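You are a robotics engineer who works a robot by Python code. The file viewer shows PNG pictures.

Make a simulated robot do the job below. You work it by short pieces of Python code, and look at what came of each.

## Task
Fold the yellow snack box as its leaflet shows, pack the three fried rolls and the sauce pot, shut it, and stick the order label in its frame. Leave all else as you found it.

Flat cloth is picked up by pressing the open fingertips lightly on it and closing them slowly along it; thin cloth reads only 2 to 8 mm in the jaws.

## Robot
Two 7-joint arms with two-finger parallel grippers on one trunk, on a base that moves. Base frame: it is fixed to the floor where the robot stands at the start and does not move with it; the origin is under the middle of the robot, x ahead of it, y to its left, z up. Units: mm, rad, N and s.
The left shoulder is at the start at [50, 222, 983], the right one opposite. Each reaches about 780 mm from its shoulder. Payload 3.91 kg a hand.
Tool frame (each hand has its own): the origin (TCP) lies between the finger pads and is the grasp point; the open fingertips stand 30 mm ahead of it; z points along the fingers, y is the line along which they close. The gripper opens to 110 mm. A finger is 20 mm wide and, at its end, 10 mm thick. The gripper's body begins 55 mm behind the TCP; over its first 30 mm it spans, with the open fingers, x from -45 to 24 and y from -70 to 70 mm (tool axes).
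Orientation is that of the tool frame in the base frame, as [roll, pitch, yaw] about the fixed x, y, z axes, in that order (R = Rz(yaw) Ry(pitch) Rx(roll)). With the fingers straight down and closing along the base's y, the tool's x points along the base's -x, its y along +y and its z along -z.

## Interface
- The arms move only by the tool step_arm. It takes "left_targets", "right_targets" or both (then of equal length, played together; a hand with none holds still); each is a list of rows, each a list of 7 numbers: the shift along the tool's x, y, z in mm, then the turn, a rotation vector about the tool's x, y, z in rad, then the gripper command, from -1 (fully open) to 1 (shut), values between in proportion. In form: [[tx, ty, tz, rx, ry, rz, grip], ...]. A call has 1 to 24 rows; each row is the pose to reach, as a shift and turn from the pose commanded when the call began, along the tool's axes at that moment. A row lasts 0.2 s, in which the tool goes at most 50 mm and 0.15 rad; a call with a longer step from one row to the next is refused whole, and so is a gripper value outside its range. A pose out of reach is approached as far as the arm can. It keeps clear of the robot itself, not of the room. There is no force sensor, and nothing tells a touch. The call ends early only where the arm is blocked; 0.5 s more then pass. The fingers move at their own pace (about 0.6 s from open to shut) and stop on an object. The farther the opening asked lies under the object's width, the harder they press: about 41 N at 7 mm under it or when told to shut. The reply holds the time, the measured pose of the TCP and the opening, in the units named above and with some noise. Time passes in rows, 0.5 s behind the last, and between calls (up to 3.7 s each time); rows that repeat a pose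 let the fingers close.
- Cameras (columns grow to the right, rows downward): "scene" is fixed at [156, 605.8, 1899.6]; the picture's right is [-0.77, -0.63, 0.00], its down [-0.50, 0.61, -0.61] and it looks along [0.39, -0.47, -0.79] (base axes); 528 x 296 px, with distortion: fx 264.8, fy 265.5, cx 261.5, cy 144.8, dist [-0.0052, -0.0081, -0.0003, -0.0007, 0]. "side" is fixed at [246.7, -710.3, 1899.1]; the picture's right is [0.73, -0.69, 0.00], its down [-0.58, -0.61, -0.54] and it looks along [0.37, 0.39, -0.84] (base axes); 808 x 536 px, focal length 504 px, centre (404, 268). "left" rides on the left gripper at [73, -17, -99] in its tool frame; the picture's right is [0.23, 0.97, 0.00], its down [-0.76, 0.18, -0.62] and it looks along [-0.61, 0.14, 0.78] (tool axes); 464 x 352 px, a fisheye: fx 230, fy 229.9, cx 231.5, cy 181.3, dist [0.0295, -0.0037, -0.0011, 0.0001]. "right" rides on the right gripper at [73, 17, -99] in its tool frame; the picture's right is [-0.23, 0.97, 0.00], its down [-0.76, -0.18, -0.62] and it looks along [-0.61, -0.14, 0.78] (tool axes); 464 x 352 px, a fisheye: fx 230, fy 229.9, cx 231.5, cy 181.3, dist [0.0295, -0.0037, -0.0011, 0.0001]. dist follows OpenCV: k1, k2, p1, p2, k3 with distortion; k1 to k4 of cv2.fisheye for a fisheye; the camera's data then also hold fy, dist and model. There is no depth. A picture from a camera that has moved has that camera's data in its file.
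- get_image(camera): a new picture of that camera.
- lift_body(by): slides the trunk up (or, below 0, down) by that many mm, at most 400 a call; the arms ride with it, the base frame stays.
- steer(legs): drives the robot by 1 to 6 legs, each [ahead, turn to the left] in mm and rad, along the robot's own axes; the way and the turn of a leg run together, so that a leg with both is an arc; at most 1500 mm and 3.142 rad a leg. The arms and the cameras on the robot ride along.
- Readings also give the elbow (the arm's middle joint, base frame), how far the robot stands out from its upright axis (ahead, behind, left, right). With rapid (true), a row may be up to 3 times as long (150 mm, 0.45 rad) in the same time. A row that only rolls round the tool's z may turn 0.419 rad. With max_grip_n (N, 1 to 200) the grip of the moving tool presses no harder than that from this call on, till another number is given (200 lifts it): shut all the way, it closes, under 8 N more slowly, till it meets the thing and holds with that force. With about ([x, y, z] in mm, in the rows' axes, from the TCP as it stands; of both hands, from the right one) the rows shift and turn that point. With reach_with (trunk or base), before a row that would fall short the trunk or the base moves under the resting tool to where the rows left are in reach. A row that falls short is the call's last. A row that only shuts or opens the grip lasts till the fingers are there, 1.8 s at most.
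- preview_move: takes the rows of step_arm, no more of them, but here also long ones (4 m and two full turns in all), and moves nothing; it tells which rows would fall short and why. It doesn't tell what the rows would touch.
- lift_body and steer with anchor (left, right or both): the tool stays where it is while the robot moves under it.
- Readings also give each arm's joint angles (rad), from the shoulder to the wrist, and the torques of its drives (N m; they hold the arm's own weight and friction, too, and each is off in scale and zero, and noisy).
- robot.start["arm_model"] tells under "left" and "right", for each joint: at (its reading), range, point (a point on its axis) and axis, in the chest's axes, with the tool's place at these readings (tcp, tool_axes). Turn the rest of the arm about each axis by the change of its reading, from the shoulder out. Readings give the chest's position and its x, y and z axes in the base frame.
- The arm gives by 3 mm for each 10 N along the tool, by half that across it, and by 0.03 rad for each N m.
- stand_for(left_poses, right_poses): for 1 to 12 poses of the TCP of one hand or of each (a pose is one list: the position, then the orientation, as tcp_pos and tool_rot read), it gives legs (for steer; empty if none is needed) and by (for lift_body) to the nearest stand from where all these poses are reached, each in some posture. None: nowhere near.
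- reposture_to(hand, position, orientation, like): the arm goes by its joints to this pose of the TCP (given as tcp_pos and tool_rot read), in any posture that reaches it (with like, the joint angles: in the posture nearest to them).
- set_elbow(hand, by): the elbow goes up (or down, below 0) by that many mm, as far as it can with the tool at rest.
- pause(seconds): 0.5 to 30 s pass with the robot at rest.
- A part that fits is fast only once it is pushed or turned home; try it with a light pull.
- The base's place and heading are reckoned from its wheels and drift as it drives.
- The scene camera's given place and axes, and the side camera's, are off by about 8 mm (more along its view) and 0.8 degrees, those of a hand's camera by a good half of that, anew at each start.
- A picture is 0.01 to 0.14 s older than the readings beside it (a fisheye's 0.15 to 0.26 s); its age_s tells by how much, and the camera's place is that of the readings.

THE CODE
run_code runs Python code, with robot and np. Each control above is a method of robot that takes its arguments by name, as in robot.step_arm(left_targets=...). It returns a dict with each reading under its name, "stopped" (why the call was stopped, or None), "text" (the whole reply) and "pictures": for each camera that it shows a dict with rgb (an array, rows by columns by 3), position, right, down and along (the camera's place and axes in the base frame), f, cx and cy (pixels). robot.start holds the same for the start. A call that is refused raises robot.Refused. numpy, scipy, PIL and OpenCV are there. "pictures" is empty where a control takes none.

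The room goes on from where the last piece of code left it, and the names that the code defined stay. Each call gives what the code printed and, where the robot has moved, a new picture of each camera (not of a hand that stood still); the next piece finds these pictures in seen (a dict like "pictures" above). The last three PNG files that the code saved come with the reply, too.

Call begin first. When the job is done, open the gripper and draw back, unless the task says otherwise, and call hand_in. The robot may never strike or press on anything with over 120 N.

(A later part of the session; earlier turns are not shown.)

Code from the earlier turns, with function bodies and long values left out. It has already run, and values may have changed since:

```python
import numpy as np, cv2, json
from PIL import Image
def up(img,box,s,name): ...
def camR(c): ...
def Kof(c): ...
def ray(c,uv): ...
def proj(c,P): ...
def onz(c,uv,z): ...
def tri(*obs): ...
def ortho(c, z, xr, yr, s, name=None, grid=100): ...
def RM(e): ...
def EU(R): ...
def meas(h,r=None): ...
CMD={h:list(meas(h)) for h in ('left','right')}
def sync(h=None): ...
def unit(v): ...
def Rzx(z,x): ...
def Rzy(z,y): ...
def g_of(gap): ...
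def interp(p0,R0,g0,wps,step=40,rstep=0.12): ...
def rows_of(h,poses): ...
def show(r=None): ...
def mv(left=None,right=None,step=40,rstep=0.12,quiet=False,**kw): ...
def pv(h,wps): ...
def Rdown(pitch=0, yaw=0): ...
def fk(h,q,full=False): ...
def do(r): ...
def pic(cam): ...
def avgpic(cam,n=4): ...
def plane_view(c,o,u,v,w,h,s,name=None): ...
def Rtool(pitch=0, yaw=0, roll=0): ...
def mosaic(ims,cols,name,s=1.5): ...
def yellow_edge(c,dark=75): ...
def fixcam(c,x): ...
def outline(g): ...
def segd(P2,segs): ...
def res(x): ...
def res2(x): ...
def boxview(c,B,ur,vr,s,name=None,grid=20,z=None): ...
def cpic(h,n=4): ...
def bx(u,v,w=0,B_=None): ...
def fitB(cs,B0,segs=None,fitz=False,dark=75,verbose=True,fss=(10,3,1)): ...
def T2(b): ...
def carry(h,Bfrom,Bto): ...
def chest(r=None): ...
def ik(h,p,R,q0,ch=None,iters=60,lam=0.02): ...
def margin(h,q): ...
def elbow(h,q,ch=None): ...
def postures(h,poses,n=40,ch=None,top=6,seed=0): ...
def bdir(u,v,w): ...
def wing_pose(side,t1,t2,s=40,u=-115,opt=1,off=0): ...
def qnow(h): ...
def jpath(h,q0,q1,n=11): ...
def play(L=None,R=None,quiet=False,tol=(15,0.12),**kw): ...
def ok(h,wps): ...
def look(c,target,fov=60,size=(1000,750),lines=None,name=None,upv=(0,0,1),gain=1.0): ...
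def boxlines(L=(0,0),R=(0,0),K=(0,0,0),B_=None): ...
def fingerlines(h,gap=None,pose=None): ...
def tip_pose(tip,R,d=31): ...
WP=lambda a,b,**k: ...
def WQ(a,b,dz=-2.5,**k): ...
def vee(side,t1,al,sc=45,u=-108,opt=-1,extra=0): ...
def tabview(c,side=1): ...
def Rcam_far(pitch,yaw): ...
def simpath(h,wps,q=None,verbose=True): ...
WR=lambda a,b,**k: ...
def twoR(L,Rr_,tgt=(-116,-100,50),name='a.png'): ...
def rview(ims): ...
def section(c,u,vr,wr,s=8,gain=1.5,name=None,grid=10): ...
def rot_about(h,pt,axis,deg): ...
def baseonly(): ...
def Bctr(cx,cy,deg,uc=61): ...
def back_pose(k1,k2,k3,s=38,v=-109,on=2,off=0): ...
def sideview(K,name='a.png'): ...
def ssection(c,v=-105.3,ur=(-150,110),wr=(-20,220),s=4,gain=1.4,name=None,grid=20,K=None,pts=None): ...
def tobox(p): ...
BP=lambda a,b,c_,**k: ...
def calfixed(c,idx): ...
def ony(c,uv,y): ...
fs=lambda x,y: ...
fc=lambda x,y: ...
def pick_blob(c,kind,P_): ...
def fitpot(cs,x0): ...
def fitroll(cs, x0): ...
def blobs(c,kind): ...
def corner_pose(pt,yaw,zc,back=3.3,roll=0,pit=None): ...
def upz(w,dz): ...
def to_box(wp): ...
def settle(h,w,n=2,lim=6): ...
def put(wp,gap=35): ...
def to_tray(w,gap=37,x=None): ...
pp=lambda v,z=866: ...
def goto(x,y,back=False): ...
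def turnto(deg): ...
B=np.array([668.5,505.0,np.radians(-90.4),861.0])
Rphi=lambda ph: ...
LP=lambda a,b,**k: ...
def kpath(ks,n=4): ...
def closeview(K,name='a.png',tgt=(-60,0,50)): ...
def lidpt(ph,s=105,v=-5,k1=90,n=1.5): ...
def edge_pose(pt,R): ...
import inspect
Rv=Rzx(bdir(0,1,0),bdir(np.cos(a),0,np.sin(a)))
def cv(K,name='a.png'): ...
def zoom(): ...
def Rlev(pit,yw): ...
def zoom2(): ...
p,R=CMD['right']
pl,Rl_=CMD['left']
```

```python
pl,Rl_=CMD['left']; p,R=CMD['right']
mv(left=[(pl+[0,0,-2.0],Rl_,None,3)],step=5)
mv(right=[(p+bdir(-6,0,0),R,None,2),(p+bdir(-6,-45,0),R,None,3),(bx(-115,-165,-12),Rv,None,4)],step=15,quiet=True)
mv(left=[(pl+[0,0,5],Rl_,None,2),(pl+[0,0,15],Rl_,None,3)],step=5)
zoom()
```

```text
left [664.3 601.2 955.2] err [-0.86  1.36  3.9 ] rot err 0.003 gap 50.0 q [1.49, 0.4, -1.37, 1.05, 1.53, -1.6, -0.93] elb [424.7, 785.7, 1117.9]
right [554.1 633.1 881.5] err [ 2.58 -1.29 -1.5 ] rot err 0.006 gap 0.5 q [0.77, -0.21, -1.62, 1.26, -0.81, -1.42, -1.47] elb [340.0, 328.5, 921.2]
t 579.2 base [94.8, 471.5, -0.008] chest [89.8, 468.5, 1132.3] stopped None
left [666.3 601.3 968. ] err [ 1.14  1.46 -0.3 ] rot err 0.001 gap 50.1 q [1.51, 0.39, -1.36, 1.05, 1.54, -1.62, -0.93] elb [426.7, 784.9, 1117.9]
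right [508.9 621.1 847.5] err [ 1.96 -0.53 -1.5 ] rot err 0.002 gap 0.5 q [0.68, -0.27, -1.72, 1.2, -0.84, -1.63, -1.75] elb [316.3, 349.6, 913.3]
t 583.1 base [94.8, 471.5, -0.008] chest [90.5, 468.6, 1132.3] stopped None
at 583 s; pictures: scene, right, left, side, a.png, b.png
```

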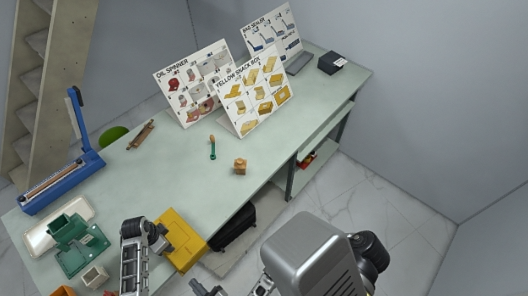

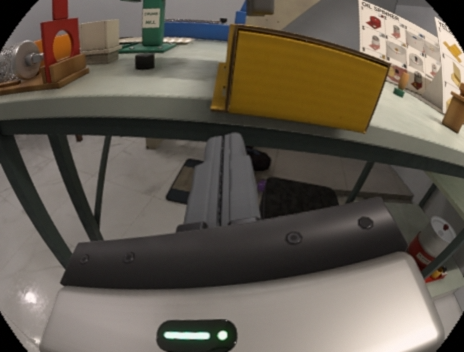

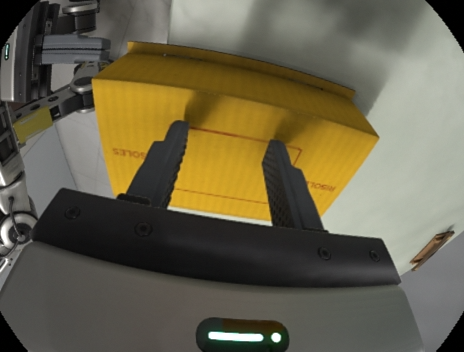

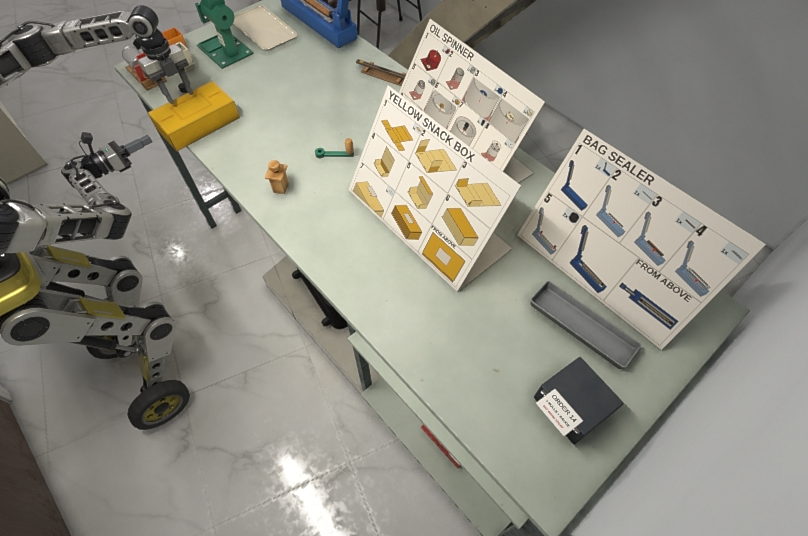

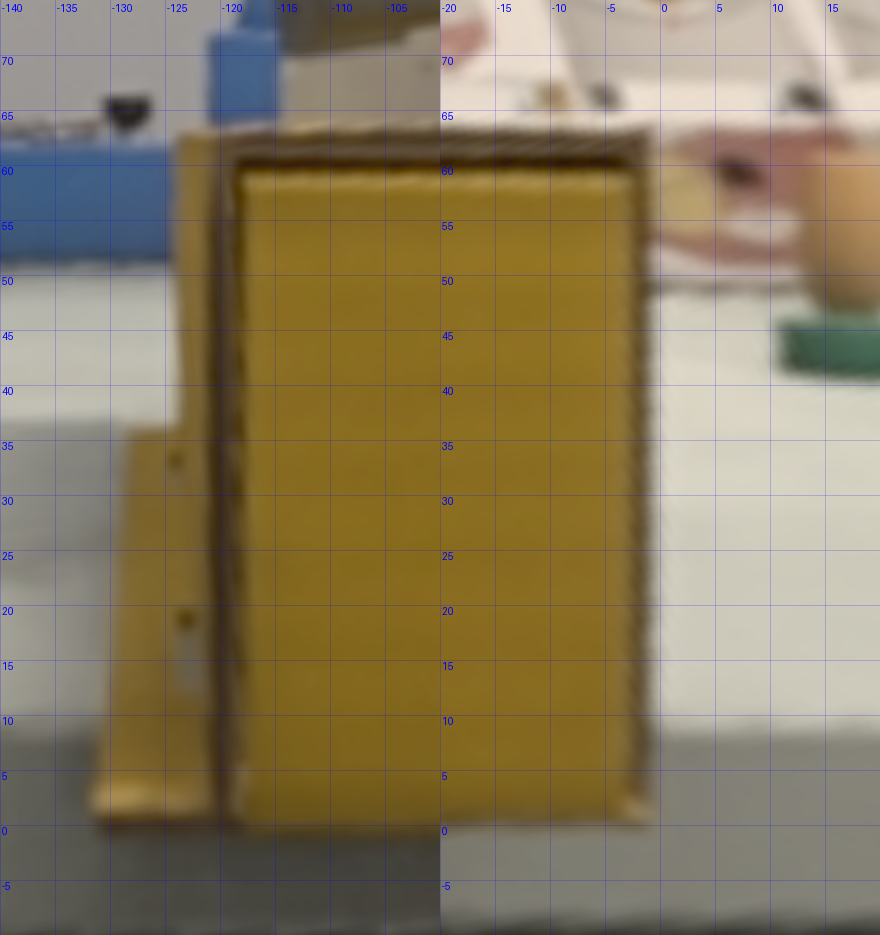

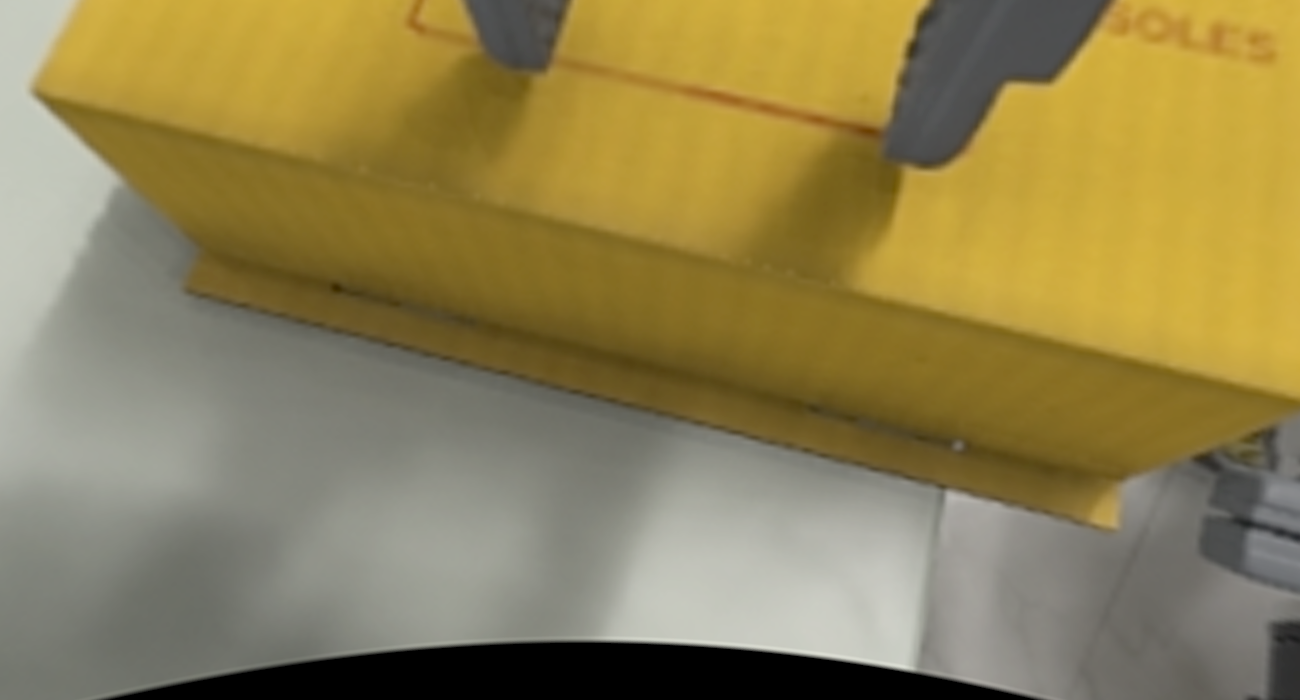

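```python
Rlv=Rzx([1,0,0],[0,-1,0])
wr=[(np.array([490,540,900.]),Rv,None,3),(np.array([490,400,960.]),Rlv,None,12),(np.array([500,230,1000.]),Rlv,None,5)]
ok('right',wr)
wl=[(bx(-110,0,160),Rtool(0,-91),None,4)]
ok('left',wl)
mv(left=wl,quiet=True); mv(right=wr)
c=cpic('left',6)
boxview(c,B,(-170,40),(-150,150),4,'a.png',z=923.5)
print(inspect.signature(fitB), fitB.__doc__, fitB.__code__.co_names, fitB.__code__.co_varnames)
```

```text
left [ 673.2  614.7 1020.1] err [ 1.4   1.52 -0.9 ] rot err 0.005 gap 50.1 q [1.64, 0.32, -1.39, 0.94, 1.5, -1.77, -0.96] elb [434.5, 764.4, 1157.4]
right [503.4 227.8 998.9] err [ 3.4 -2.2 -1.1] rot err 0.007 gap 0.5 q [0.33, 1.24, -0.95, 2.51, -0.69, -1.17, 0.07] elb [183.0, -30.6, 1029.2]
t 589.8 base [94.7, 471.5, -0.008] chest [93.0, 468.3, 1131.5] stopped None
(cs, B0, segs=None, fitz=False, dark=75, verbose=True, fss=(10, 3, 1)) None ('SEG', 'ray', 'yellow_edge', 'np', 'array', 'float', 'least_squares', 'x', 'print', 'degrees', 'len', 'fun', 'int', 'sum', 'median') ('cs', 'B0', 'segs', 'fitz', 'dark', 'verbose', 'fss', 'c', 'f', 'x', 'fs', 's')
at 590 s; pictures: scene, right, left, side, a.png
```

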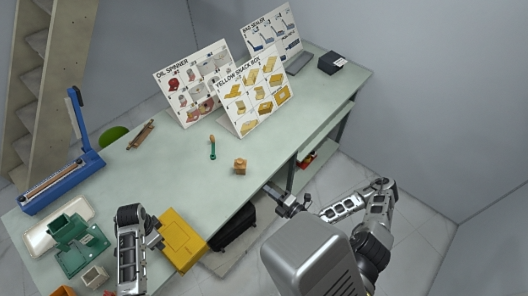

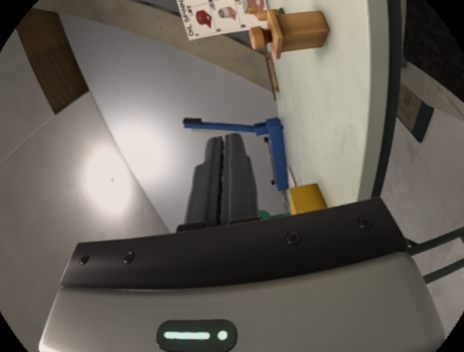

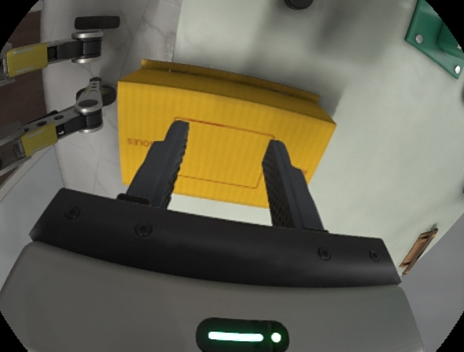

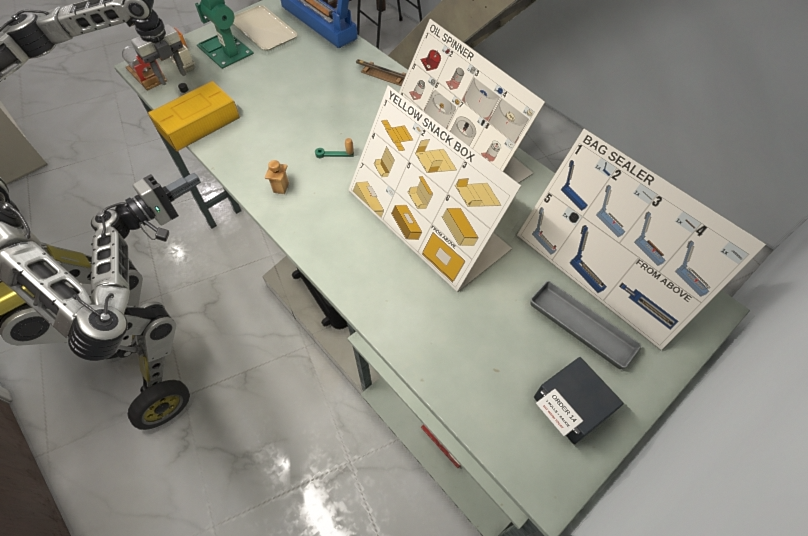

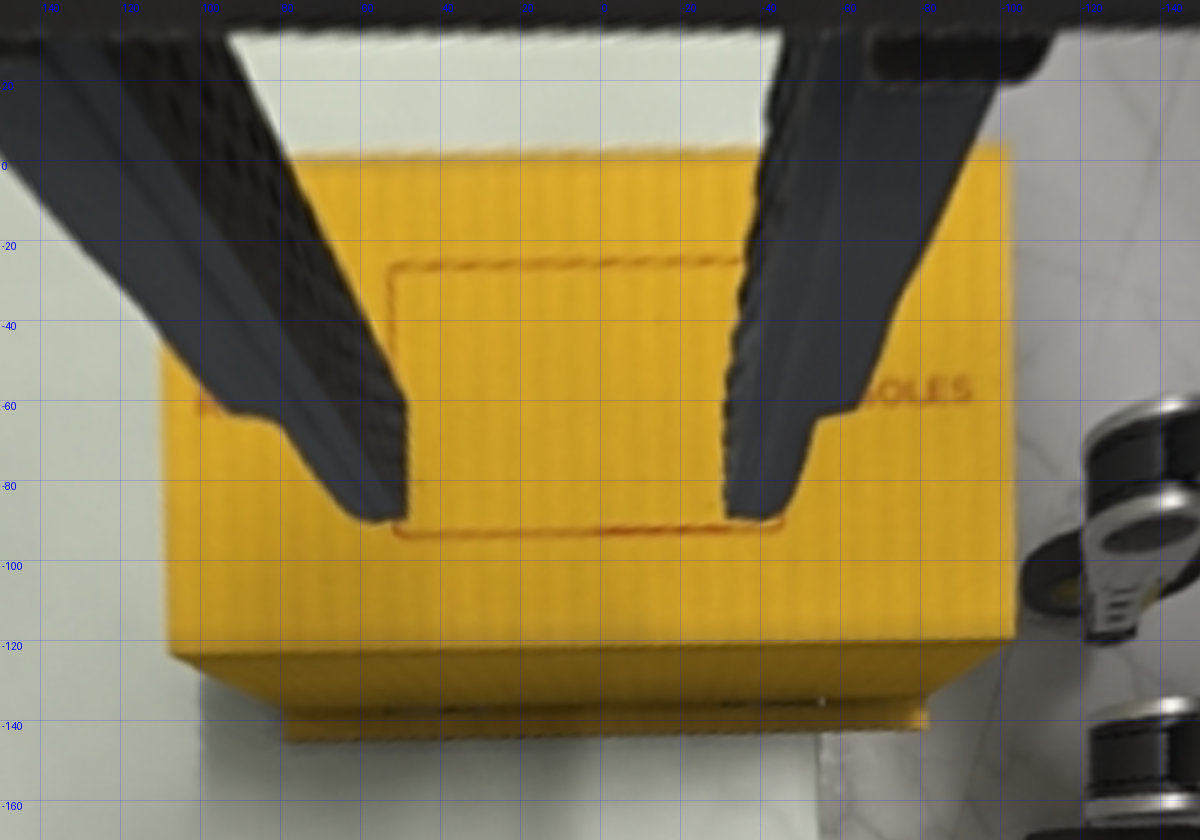

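```python
B=np.array([672.5,503.2,np.radians(-90.1),861.])
def rotB(B0,piv,deg):
    P=bx(piv[0],piv[1],0,B0)[:2]; a=np.radians(deg); M=np.array([[np.cos(a),-np.sin(a)],[np.sin(a),np.cos(a)]])
    q=P+M@(B0[:2]-P); return np.array([q[0],q[1],B0[2]+a,B0[3]])
def pushpose(Bx,u,v,wt=14): return bx(u,v,wt+31,Bx),Rtool(0,np.degrees(Bx[2]))
w0=pushpose(B,-140,-78)
wps=[(w0[0]+[0,0,110],w0[1],1,4),(w0[0],w0[1],1,5)]
arc=[(*pushpose(rotB(B,(-60,70),a),-132,-78),1,1) for a in np.arange(0,31,3)]
ok('left',wps+arc)
mv(left=wps,step=25,quiet=True,max_grip_n=20)
mv(left=arc,step=12)
B1=rotB(B,(-60,70),30)
c=cpic('left',4); boxview(c,B1,(-200,40),(-160,160),3.5,'a.png',z=923.5)
```

```text
left [578.7 551.8 905.3] err [ 0.29  0.08 -0.7 ] rot err 0.005 gap 0.0 q [1.37, 0.42, -1.43, 1.48, 1.39, -1.62, 0.01] elb [422.6, 791.2, 1084.9]
right [503.7 227.6 998.8] err [ 3.7 -2.4 -1.2] rot err 0.006 gap 0.5 q [0.35, 1.23, -0.99, 2.5, -0.71, -1.18, 0.08] elb [188.2, -28.7, 1035.8]
t 594.6 base [94.8, 471.5, -0.008] chest [92.3, 469.2, 1137.7] stopped None
at 595 s; pictures: scene, left, side, a.png
```

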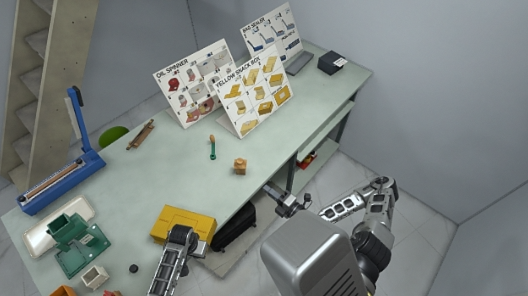

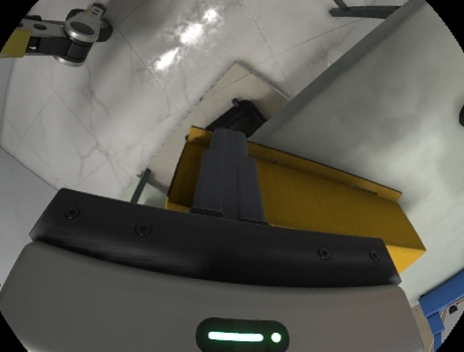

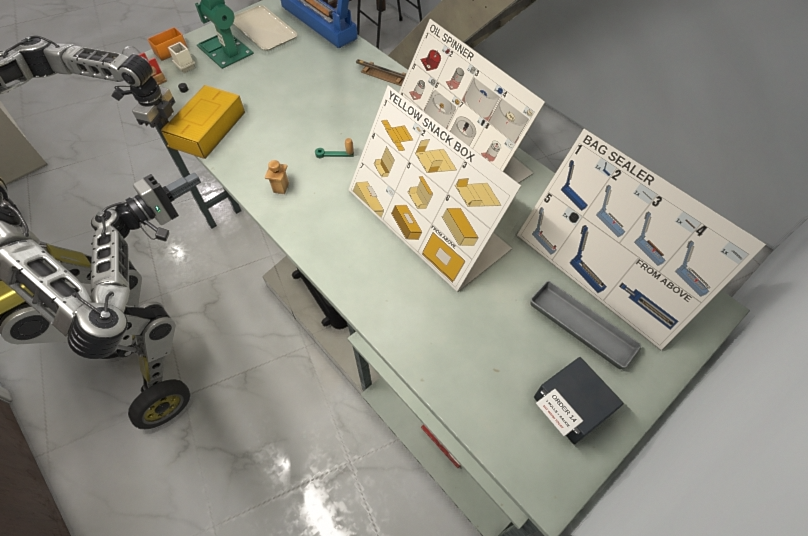

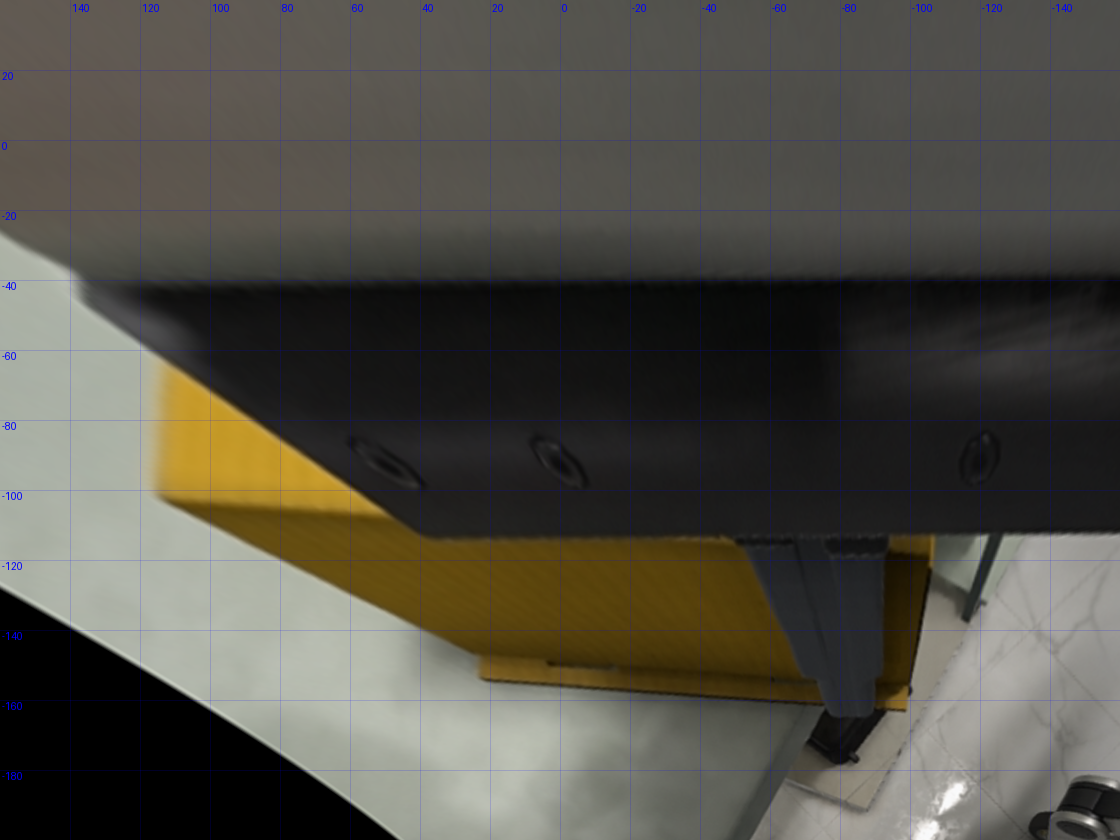

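```python
def BfromLip(c,Bv,uvL,uvR,zv=923.5):
    P=[]
    for u,v in (uvL,uvR):
        q=bx(u,v,zv-861,Bv); o=c['position']; P.append((o+(q-o)*(861-o[2])/(q[2]-o[2]))[:2])
    ev=unit(P[0]-P[1]); eu=np.array([ev[1],-ev[0]]); m=(P[0]+P[1])/2+131*eu
    print('width',np.linalg.norm(P[0]-P[1]))
    return np.array([m[0],m[1],np.arctan2(eu[1],eu[0]),861.])
B=BfromLip(c,B1,(-154,23),(-163,-99)); print(B[:2],np.degrees(B[2]),bx(-60,0,0),tobox(meas('left')[0]))
vv=tobox(meas('left')[0])[1]
arc=[(*pushpose(rotB(B,(-60,110),a),-132,vv),1,1) for a in np.arange(0,33.1,3)]
ok('left',arc)
mv(left=arc,step=14)
B1=rotB(B,(-60,110),33)
c=cpic('left',4); boxview(c,B1,(-200,40),(-160,160),3.5,'a.png',z=861)
```

```text
width 213.93684685893882
[708.33 467.13] -64.31909534924846 [682.32 521.2  861.  ] [-132.48  -80.13   44.3 ]
left [622.7 445.2 904.3] err [ 1.58  1.33 -1.7 ] rot err 0.006 gap 0.0 q [1.4, -0.01, -1.41, 0.94, 1.34, -1.6, 0.4] elb [437.4, 667.2, 1090.3]
right [503.6 227.8 998.9] err [ 3.6 -2.2 -1.1] rot err 0.006 gap 0.5 q [0.35, 1.23, -0.99, 2.5, -0.72, -1.18, 0.09] elb [188.6, -29.5, 1037.4]
t 597.3 base [94.7, 471.5, -0.008] chest [91.9, 469.8, 1138.5] stopped None
at 597 s; pictures: scene, left, side, a.png
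```

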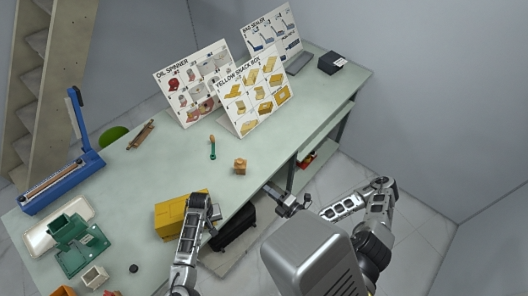

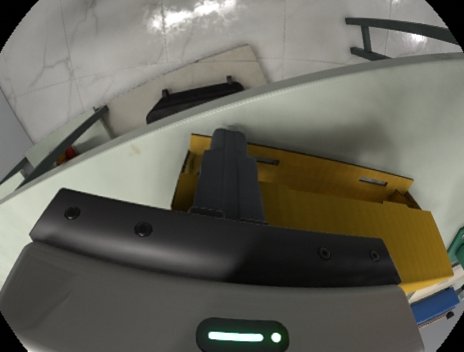

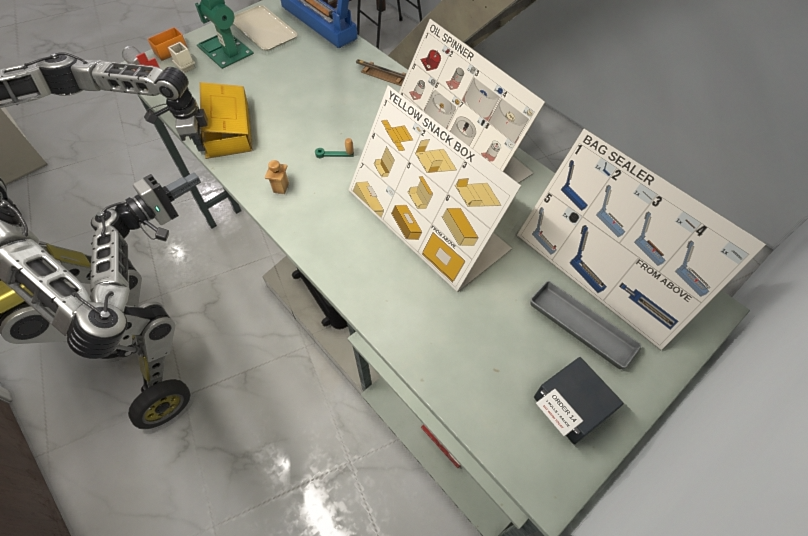

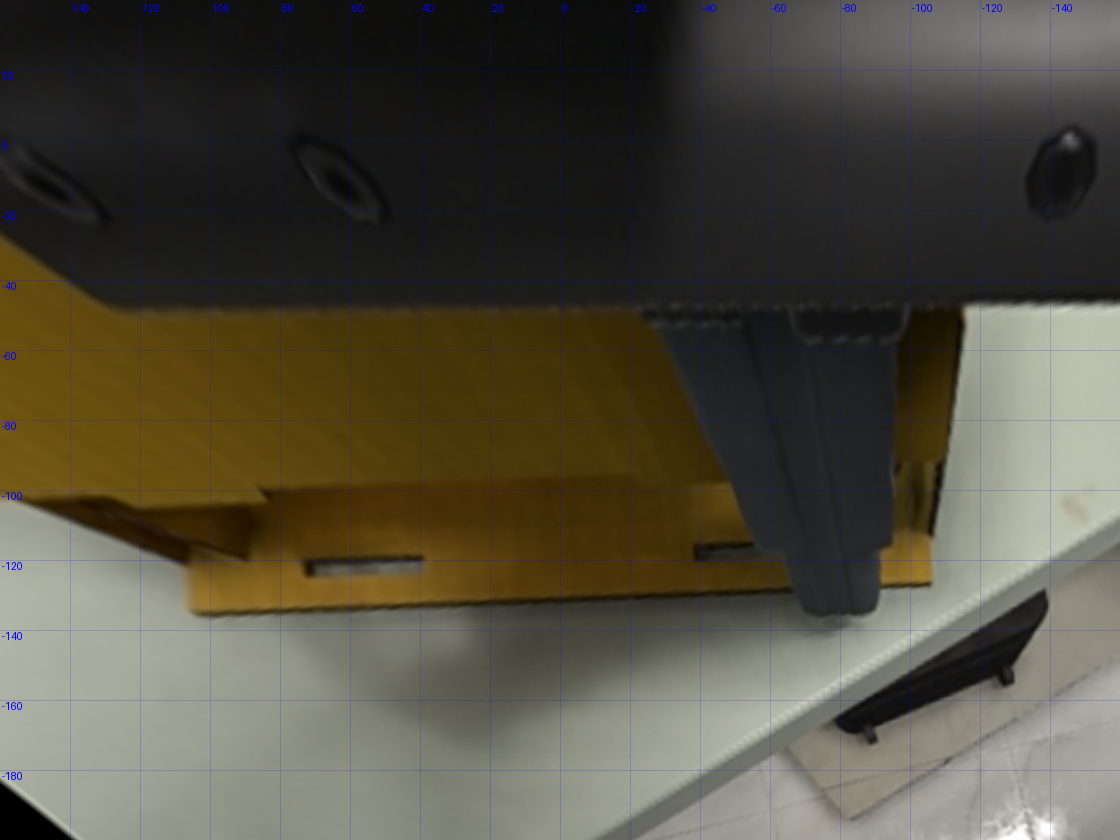

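```python
B=BfromLip(c,B1,(-135.5,106),(-127,-106),zv=861); print(B[:2],np.degrees(B[2]),bx(-60,0,0),tobox(meas('left')[0]))
s=pic('scene'); sd=pic('side'); c2=cpic('right')
mosaic([look(s,bx(-60,0,50),25,size=(700,600))['drawn'],look(sd,bx(-60,0,50),17,size=(700,600))['drawn']],2,'c.png',1)
mosaic([c['rgb'],c2['rgb']],2,'b.png',1.8)
```

```text
width 212.17033251611767
[777.96 448.38] -29.023088699343873 [725.5  477.49 861.  ] [-134.22  -78.11   43.3 ]
at 597 s; pictures: c.png, b.png
```

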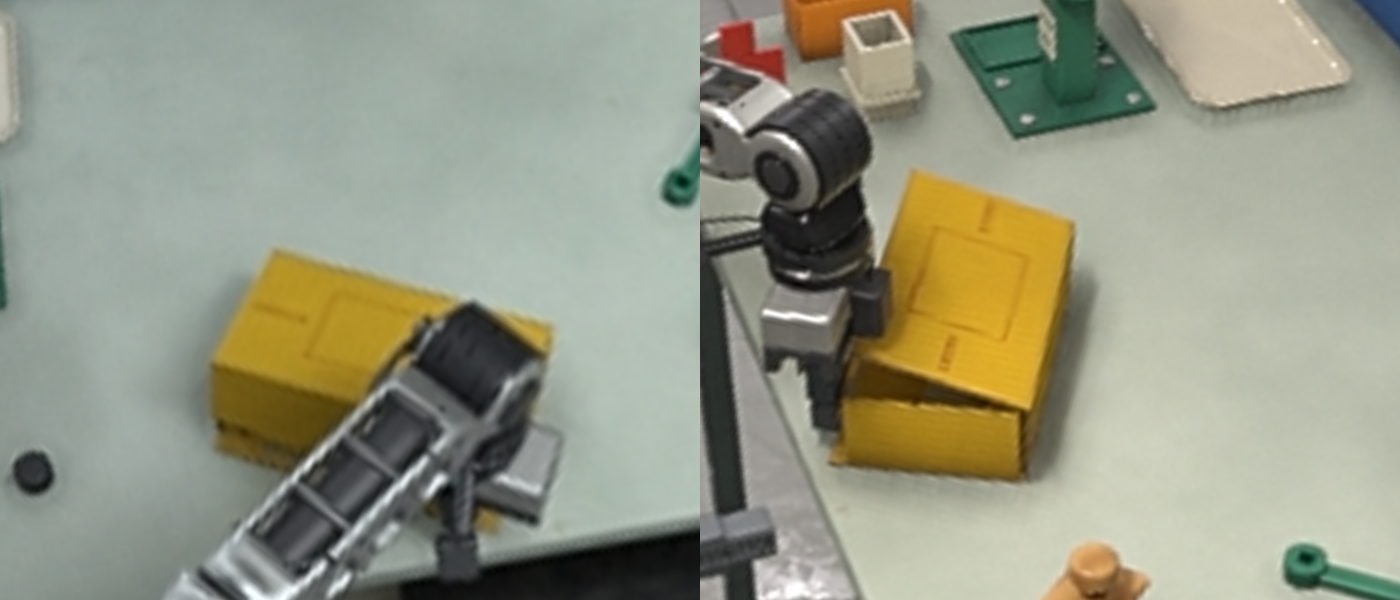

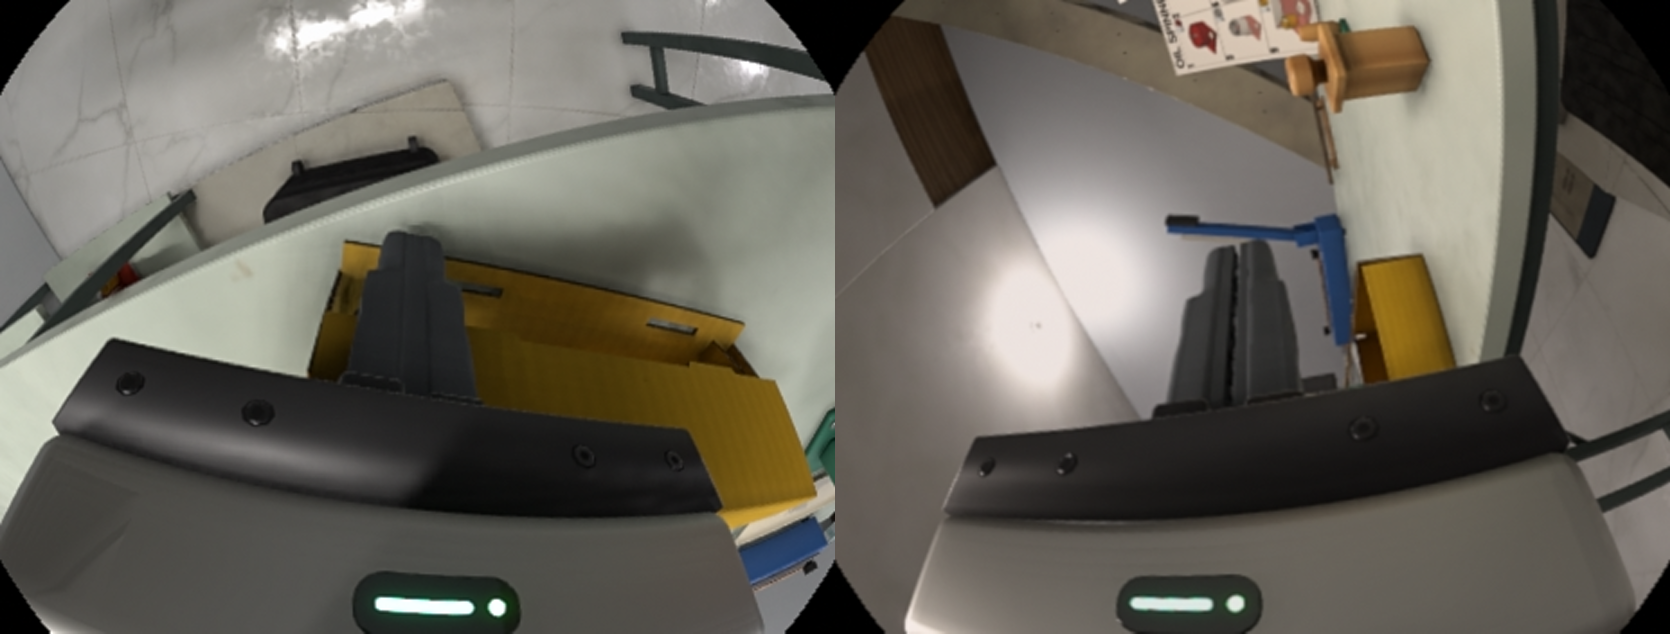

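```python
def Rside(pit,yw):
    a=np.radians(pit); b=np.radians(yw)
    z=bdir(-np.sin(b)*np.cos(a),np.cos(b)*np.cos(a),-np.sin(a)); return Rzx(z,bdir(np.cos(b),np.sin(b),0))
Rr=Rside(35,15)
tp=lambda u,v,w_: tip_pose(bx(u,v,w_),Rr)
wps=[(np.array([540,250,1080.]),Rside(20,-20),None,6),(*tp(-35,-150,150),None,6),(*tp(-45,-85,100),None,5)]
print(pv('right',wps))
print(Rr, tp(-45,-85,100)[0])
# clearance of the right hand's body from the left hand's body, in the left tool frame
pl,RL=meas('left'); P=tp(-45,-85,68)[0]
pts=np.array([[x,y,z] for x in (-45,24) for y in (-70,70) for z in (-55,-85,-130)]+[[73,17,-99],[-10,11,31],[-10,25,-55],[-10,-25,-55]])
print(((P+pts@Rr.T)-pl)@RL)
```

```text
right hand would fall short: row 1, 2 (row 1: joint 4 at its end (1 is at the shoulder); short by 7.0 mm and 0.052 rad; another posture of the arm reaches the last pose; with reach_with the robot looks for a place from which the rows are in reach)
{'stopped': None, 'text': 'right hand would fall short: row 1, 2 (row 1: joint 4 at its end (1 is at the shoulder); short by 7.0 mm and 0.052 rad; another posture of the arm reaches the last pose; with reach_with the robot looks for a place from which the rows are in reach)', 'right hand would fall short': 'row 1, 2 (row 1: joint 4 at its end (1 is at the shoulder); short by 7.0 mm and 0.052 rad; another posture of the arm reaches the last pose; with reach_with the robot looks for a place from which the rows are in reach)', 'pictures': {}}
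[[ 0.97 -0.14  0.2 ]
 [-0.24 -0.56  0.79]
 [ 0.   -0.82 -0.57]] [691.22 371.25 978.78]
[[ -54.84  -46.1  -131.46]
 [ -61.98  -69.63 -148.65]
 [ -72.68 -104.92 -174.44]
 [ -78.68 -122.71  -16.73]
 [ -85.81 -146.24  -33.92]
 [ -96.52 -181.53  -59.71]
 [-120.83  -25.92 -131.69]
 [-127.96  -49.45 -148.88]
 [-138.67  -84.74 -174.67]
 [-144.66 -102.53  -16.96]
 [-151.79 -126.05  -34.15]
 [-162.5  -161.34  -59.94]
 [-192.96  -93.7   -85.77]
 [ -81.64  -12.74  -15.91]
 [-104.48  -87.85  -53.72]
 [ -95.97  -60.49  -94.7 ]]
at 597 s; pictures: scene, side
```

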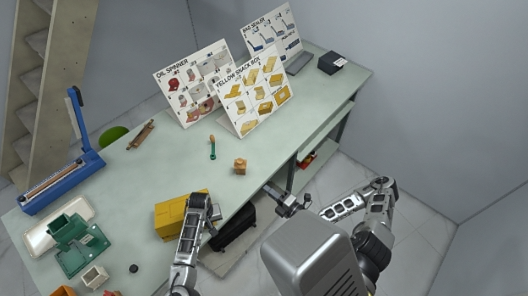

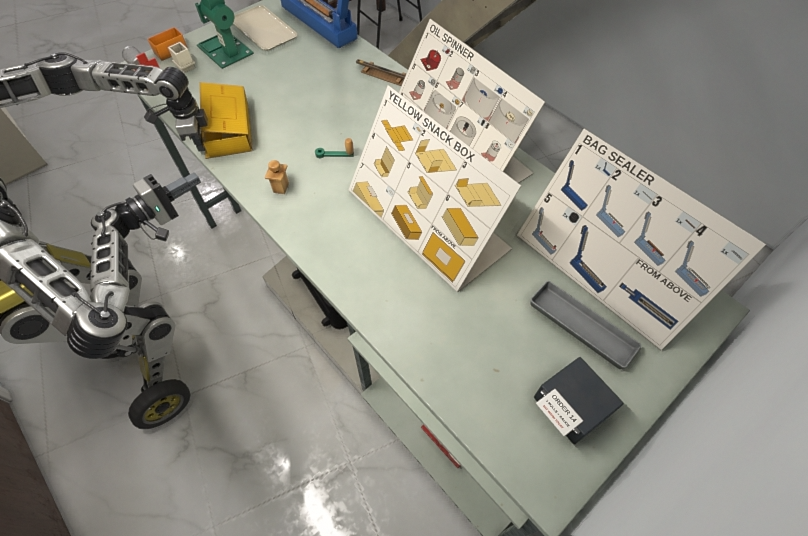

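```python
Rr=Rside(35,22)
wps=[(np.array([560,250,1020.]),Rlv,None,2),(np.array([610,270,1070.]),Rside(20,-20),None,6),(*tp(-20,-140,150),None,6),(*tp(-42,-85,100),None,5)]
ok('right',wps)
mv(right=wps,step=25)
c2=cpic('right'); c=cpic('left')
ssection(c2,ur=(-170,50),wr=(-30,150),s=4,name='a.png');
```

```text
left [622.7 445.7 904.4] err [ 1.58  1.83 -1.6 ] rot err 0.006 gap 0.0 q [1.4, -0.01, -1.41, 0.94, 1.34, -1.6, 0.4] elb [435.9, 665.6, 1092.4]
right [698.7 369.1 977.6] err [ 1.81 -0.13 -1.18] rot err 0.003 gap 0.5 q [1.32, 0.48, -1.21, 0.92, 2.13, -1.19, -2.79] elb [406.8, 123.7, 1077.9]
t 602.1 base [94.8, 471.5, -0.008] chest [92.0, 469.8, 1138.4] stopped None
at 602 s; pictures: scene, right, side, a.png
```

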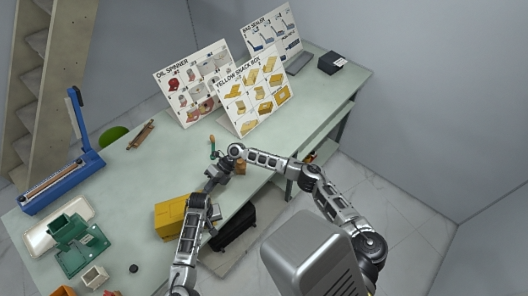

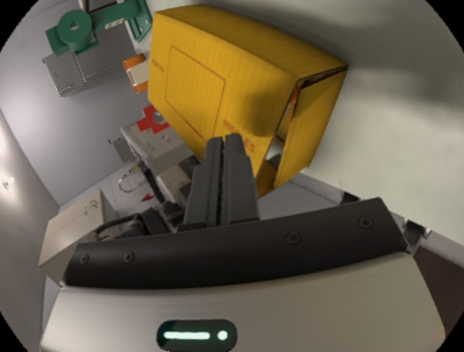

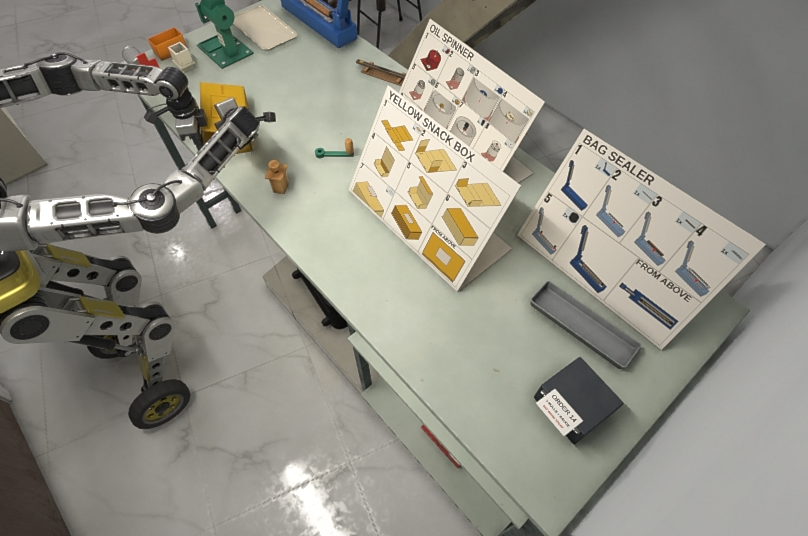

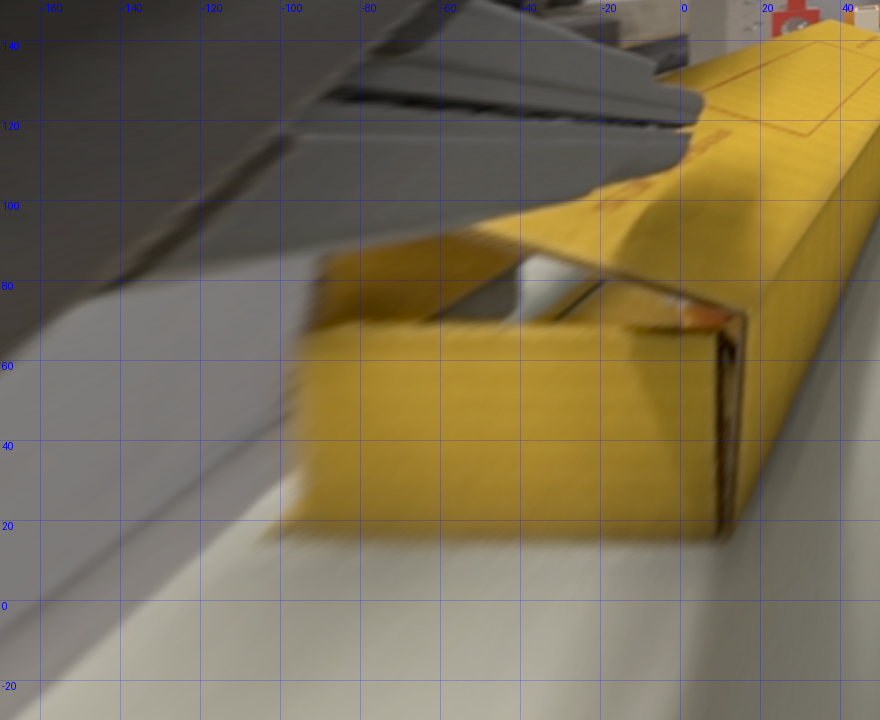

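```python
mv(right=[(*tp(-40,-72,97),None,2),(*tp(-42,-72,74),None,6)],step=6)
def two():
    c2=cpic('right'); c=cpic('left')
    mosaic([look(c2,bx(-50,-100,50),70,size=(700,600))['drawn'],look(c,bx(-120,-10,10),85,size=(900,600),gain=1.4)['drawn']],2,'a.png',1) if 0 else Image.fromarray(np.hstack([look(c2,bx(-50,-100,50),70,size=(700,600))['drawn'],look(c,bx(-120,-10,10),85,size=(900,600),gain=1.4)['drawn']])).save('a.png')
    return c,c2
c,c2=two()
```

```text
left [622.  445.  904.9] err [ 0.88  1.13 -1.1 ] rot err 0.007 gap 0.0 q [1.4, -0.01, -1.41, 0.94, 1.34, -1.6, 0.4] elb [438.9, 666.3, 1090.6]
right [703.9 380.3 958.7] err [ 0.7  -0.3   5.92] rot err 0.016 gap 0.1 q [1.29, 0.42, -1.19, 0.84, 2.12, -1.18, -2.85] elb [409.8, 139.0, 1068.7]
t 604.3 base [94.7, 471.5, -0.008] chest [90.9, 468.4, 1139.3] stopped None
at 604 s; pictures: scene, right, side, a.png
```

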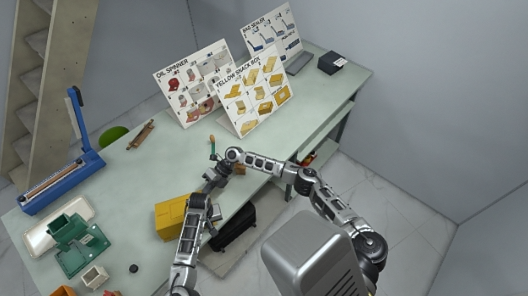

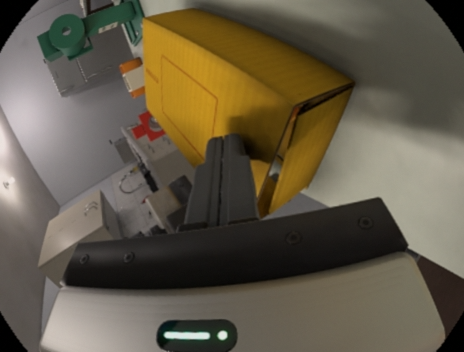

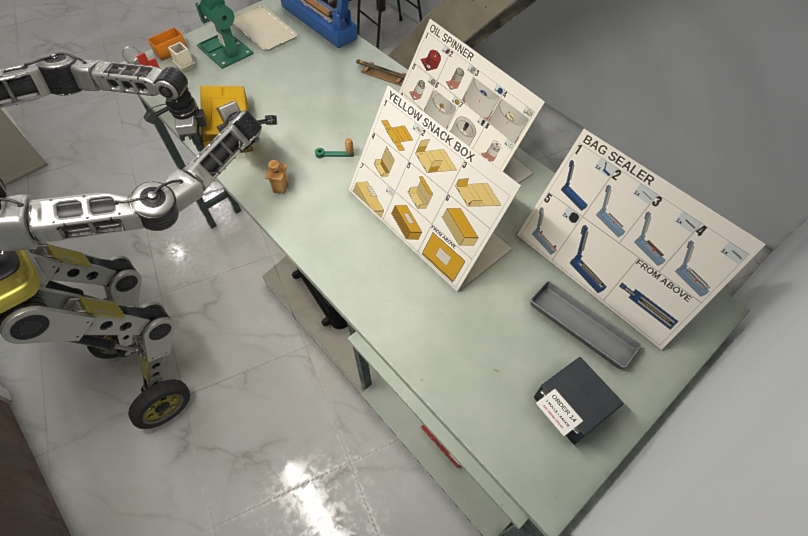

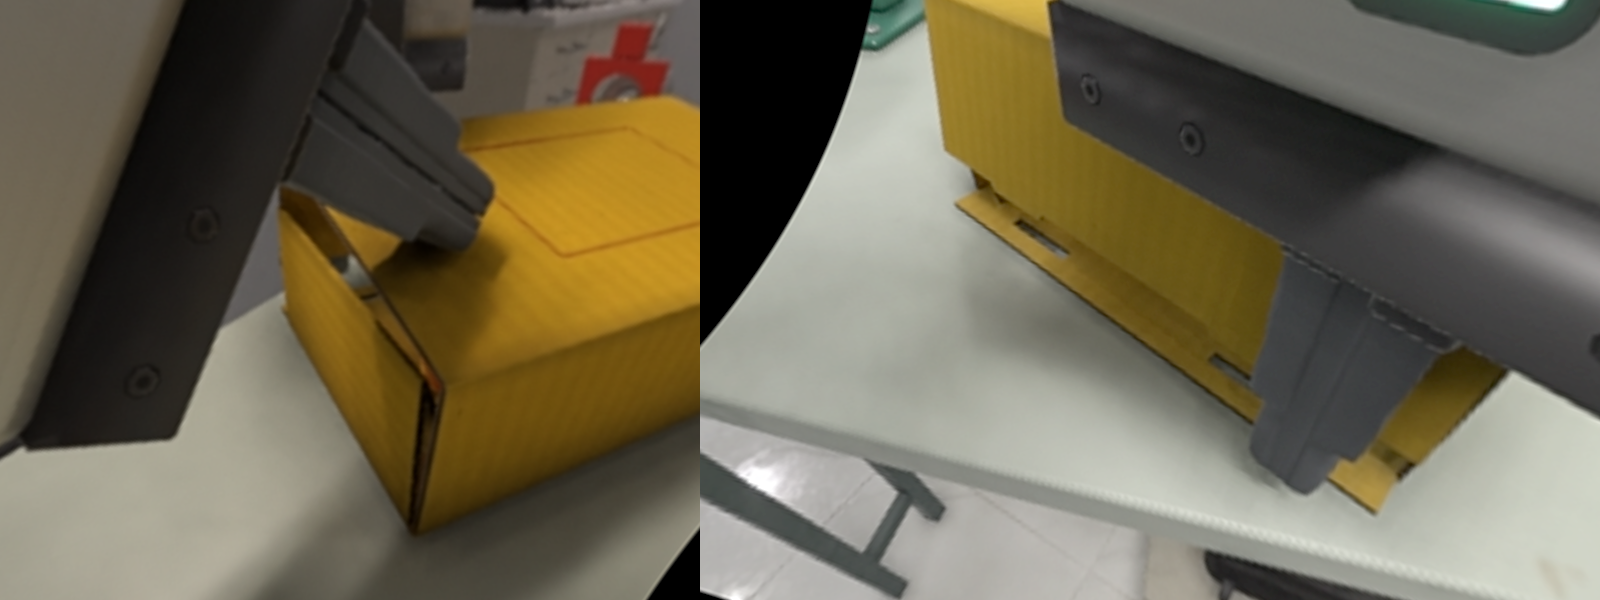

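```python
mv(right=[(*tp(-42,-72,78.5),None,2)],step=6,quiet=True)
pl,RL=CMD['left']
mv(left=[(pl+bdir(-4,0,0),RL,None,3)],step=3)
c,c2=two()
boxview(c,B,(-170,-40),(-130,130),5,'b.png',z=861);
```

```text
left [616.7 447.8 905.6] err [-0.92  1.98 -0.4 ] rot err 0.006 gap 0.0 q [1.4, 0.01, -1.41, 0.98, 1.34, -1.6, 0.42] elb [438.9, 673.4, 1090.7]
right [704.8 378.8 958.4] err [ 1.6  -1.8   1.12] rot err 0.008 gap 0.1 q [1.29, 0.42, -1.2, 0.85, 2.11, -1.18, -2.84] elb [409.8, 139.0, 1068.7]
t 606.6 base [94.7, 471.5, -0.008] chest [92.7, 470.0, 1138.1] stopped None
at 607 s; pictures: scene, left, side, a.png, b.png
```

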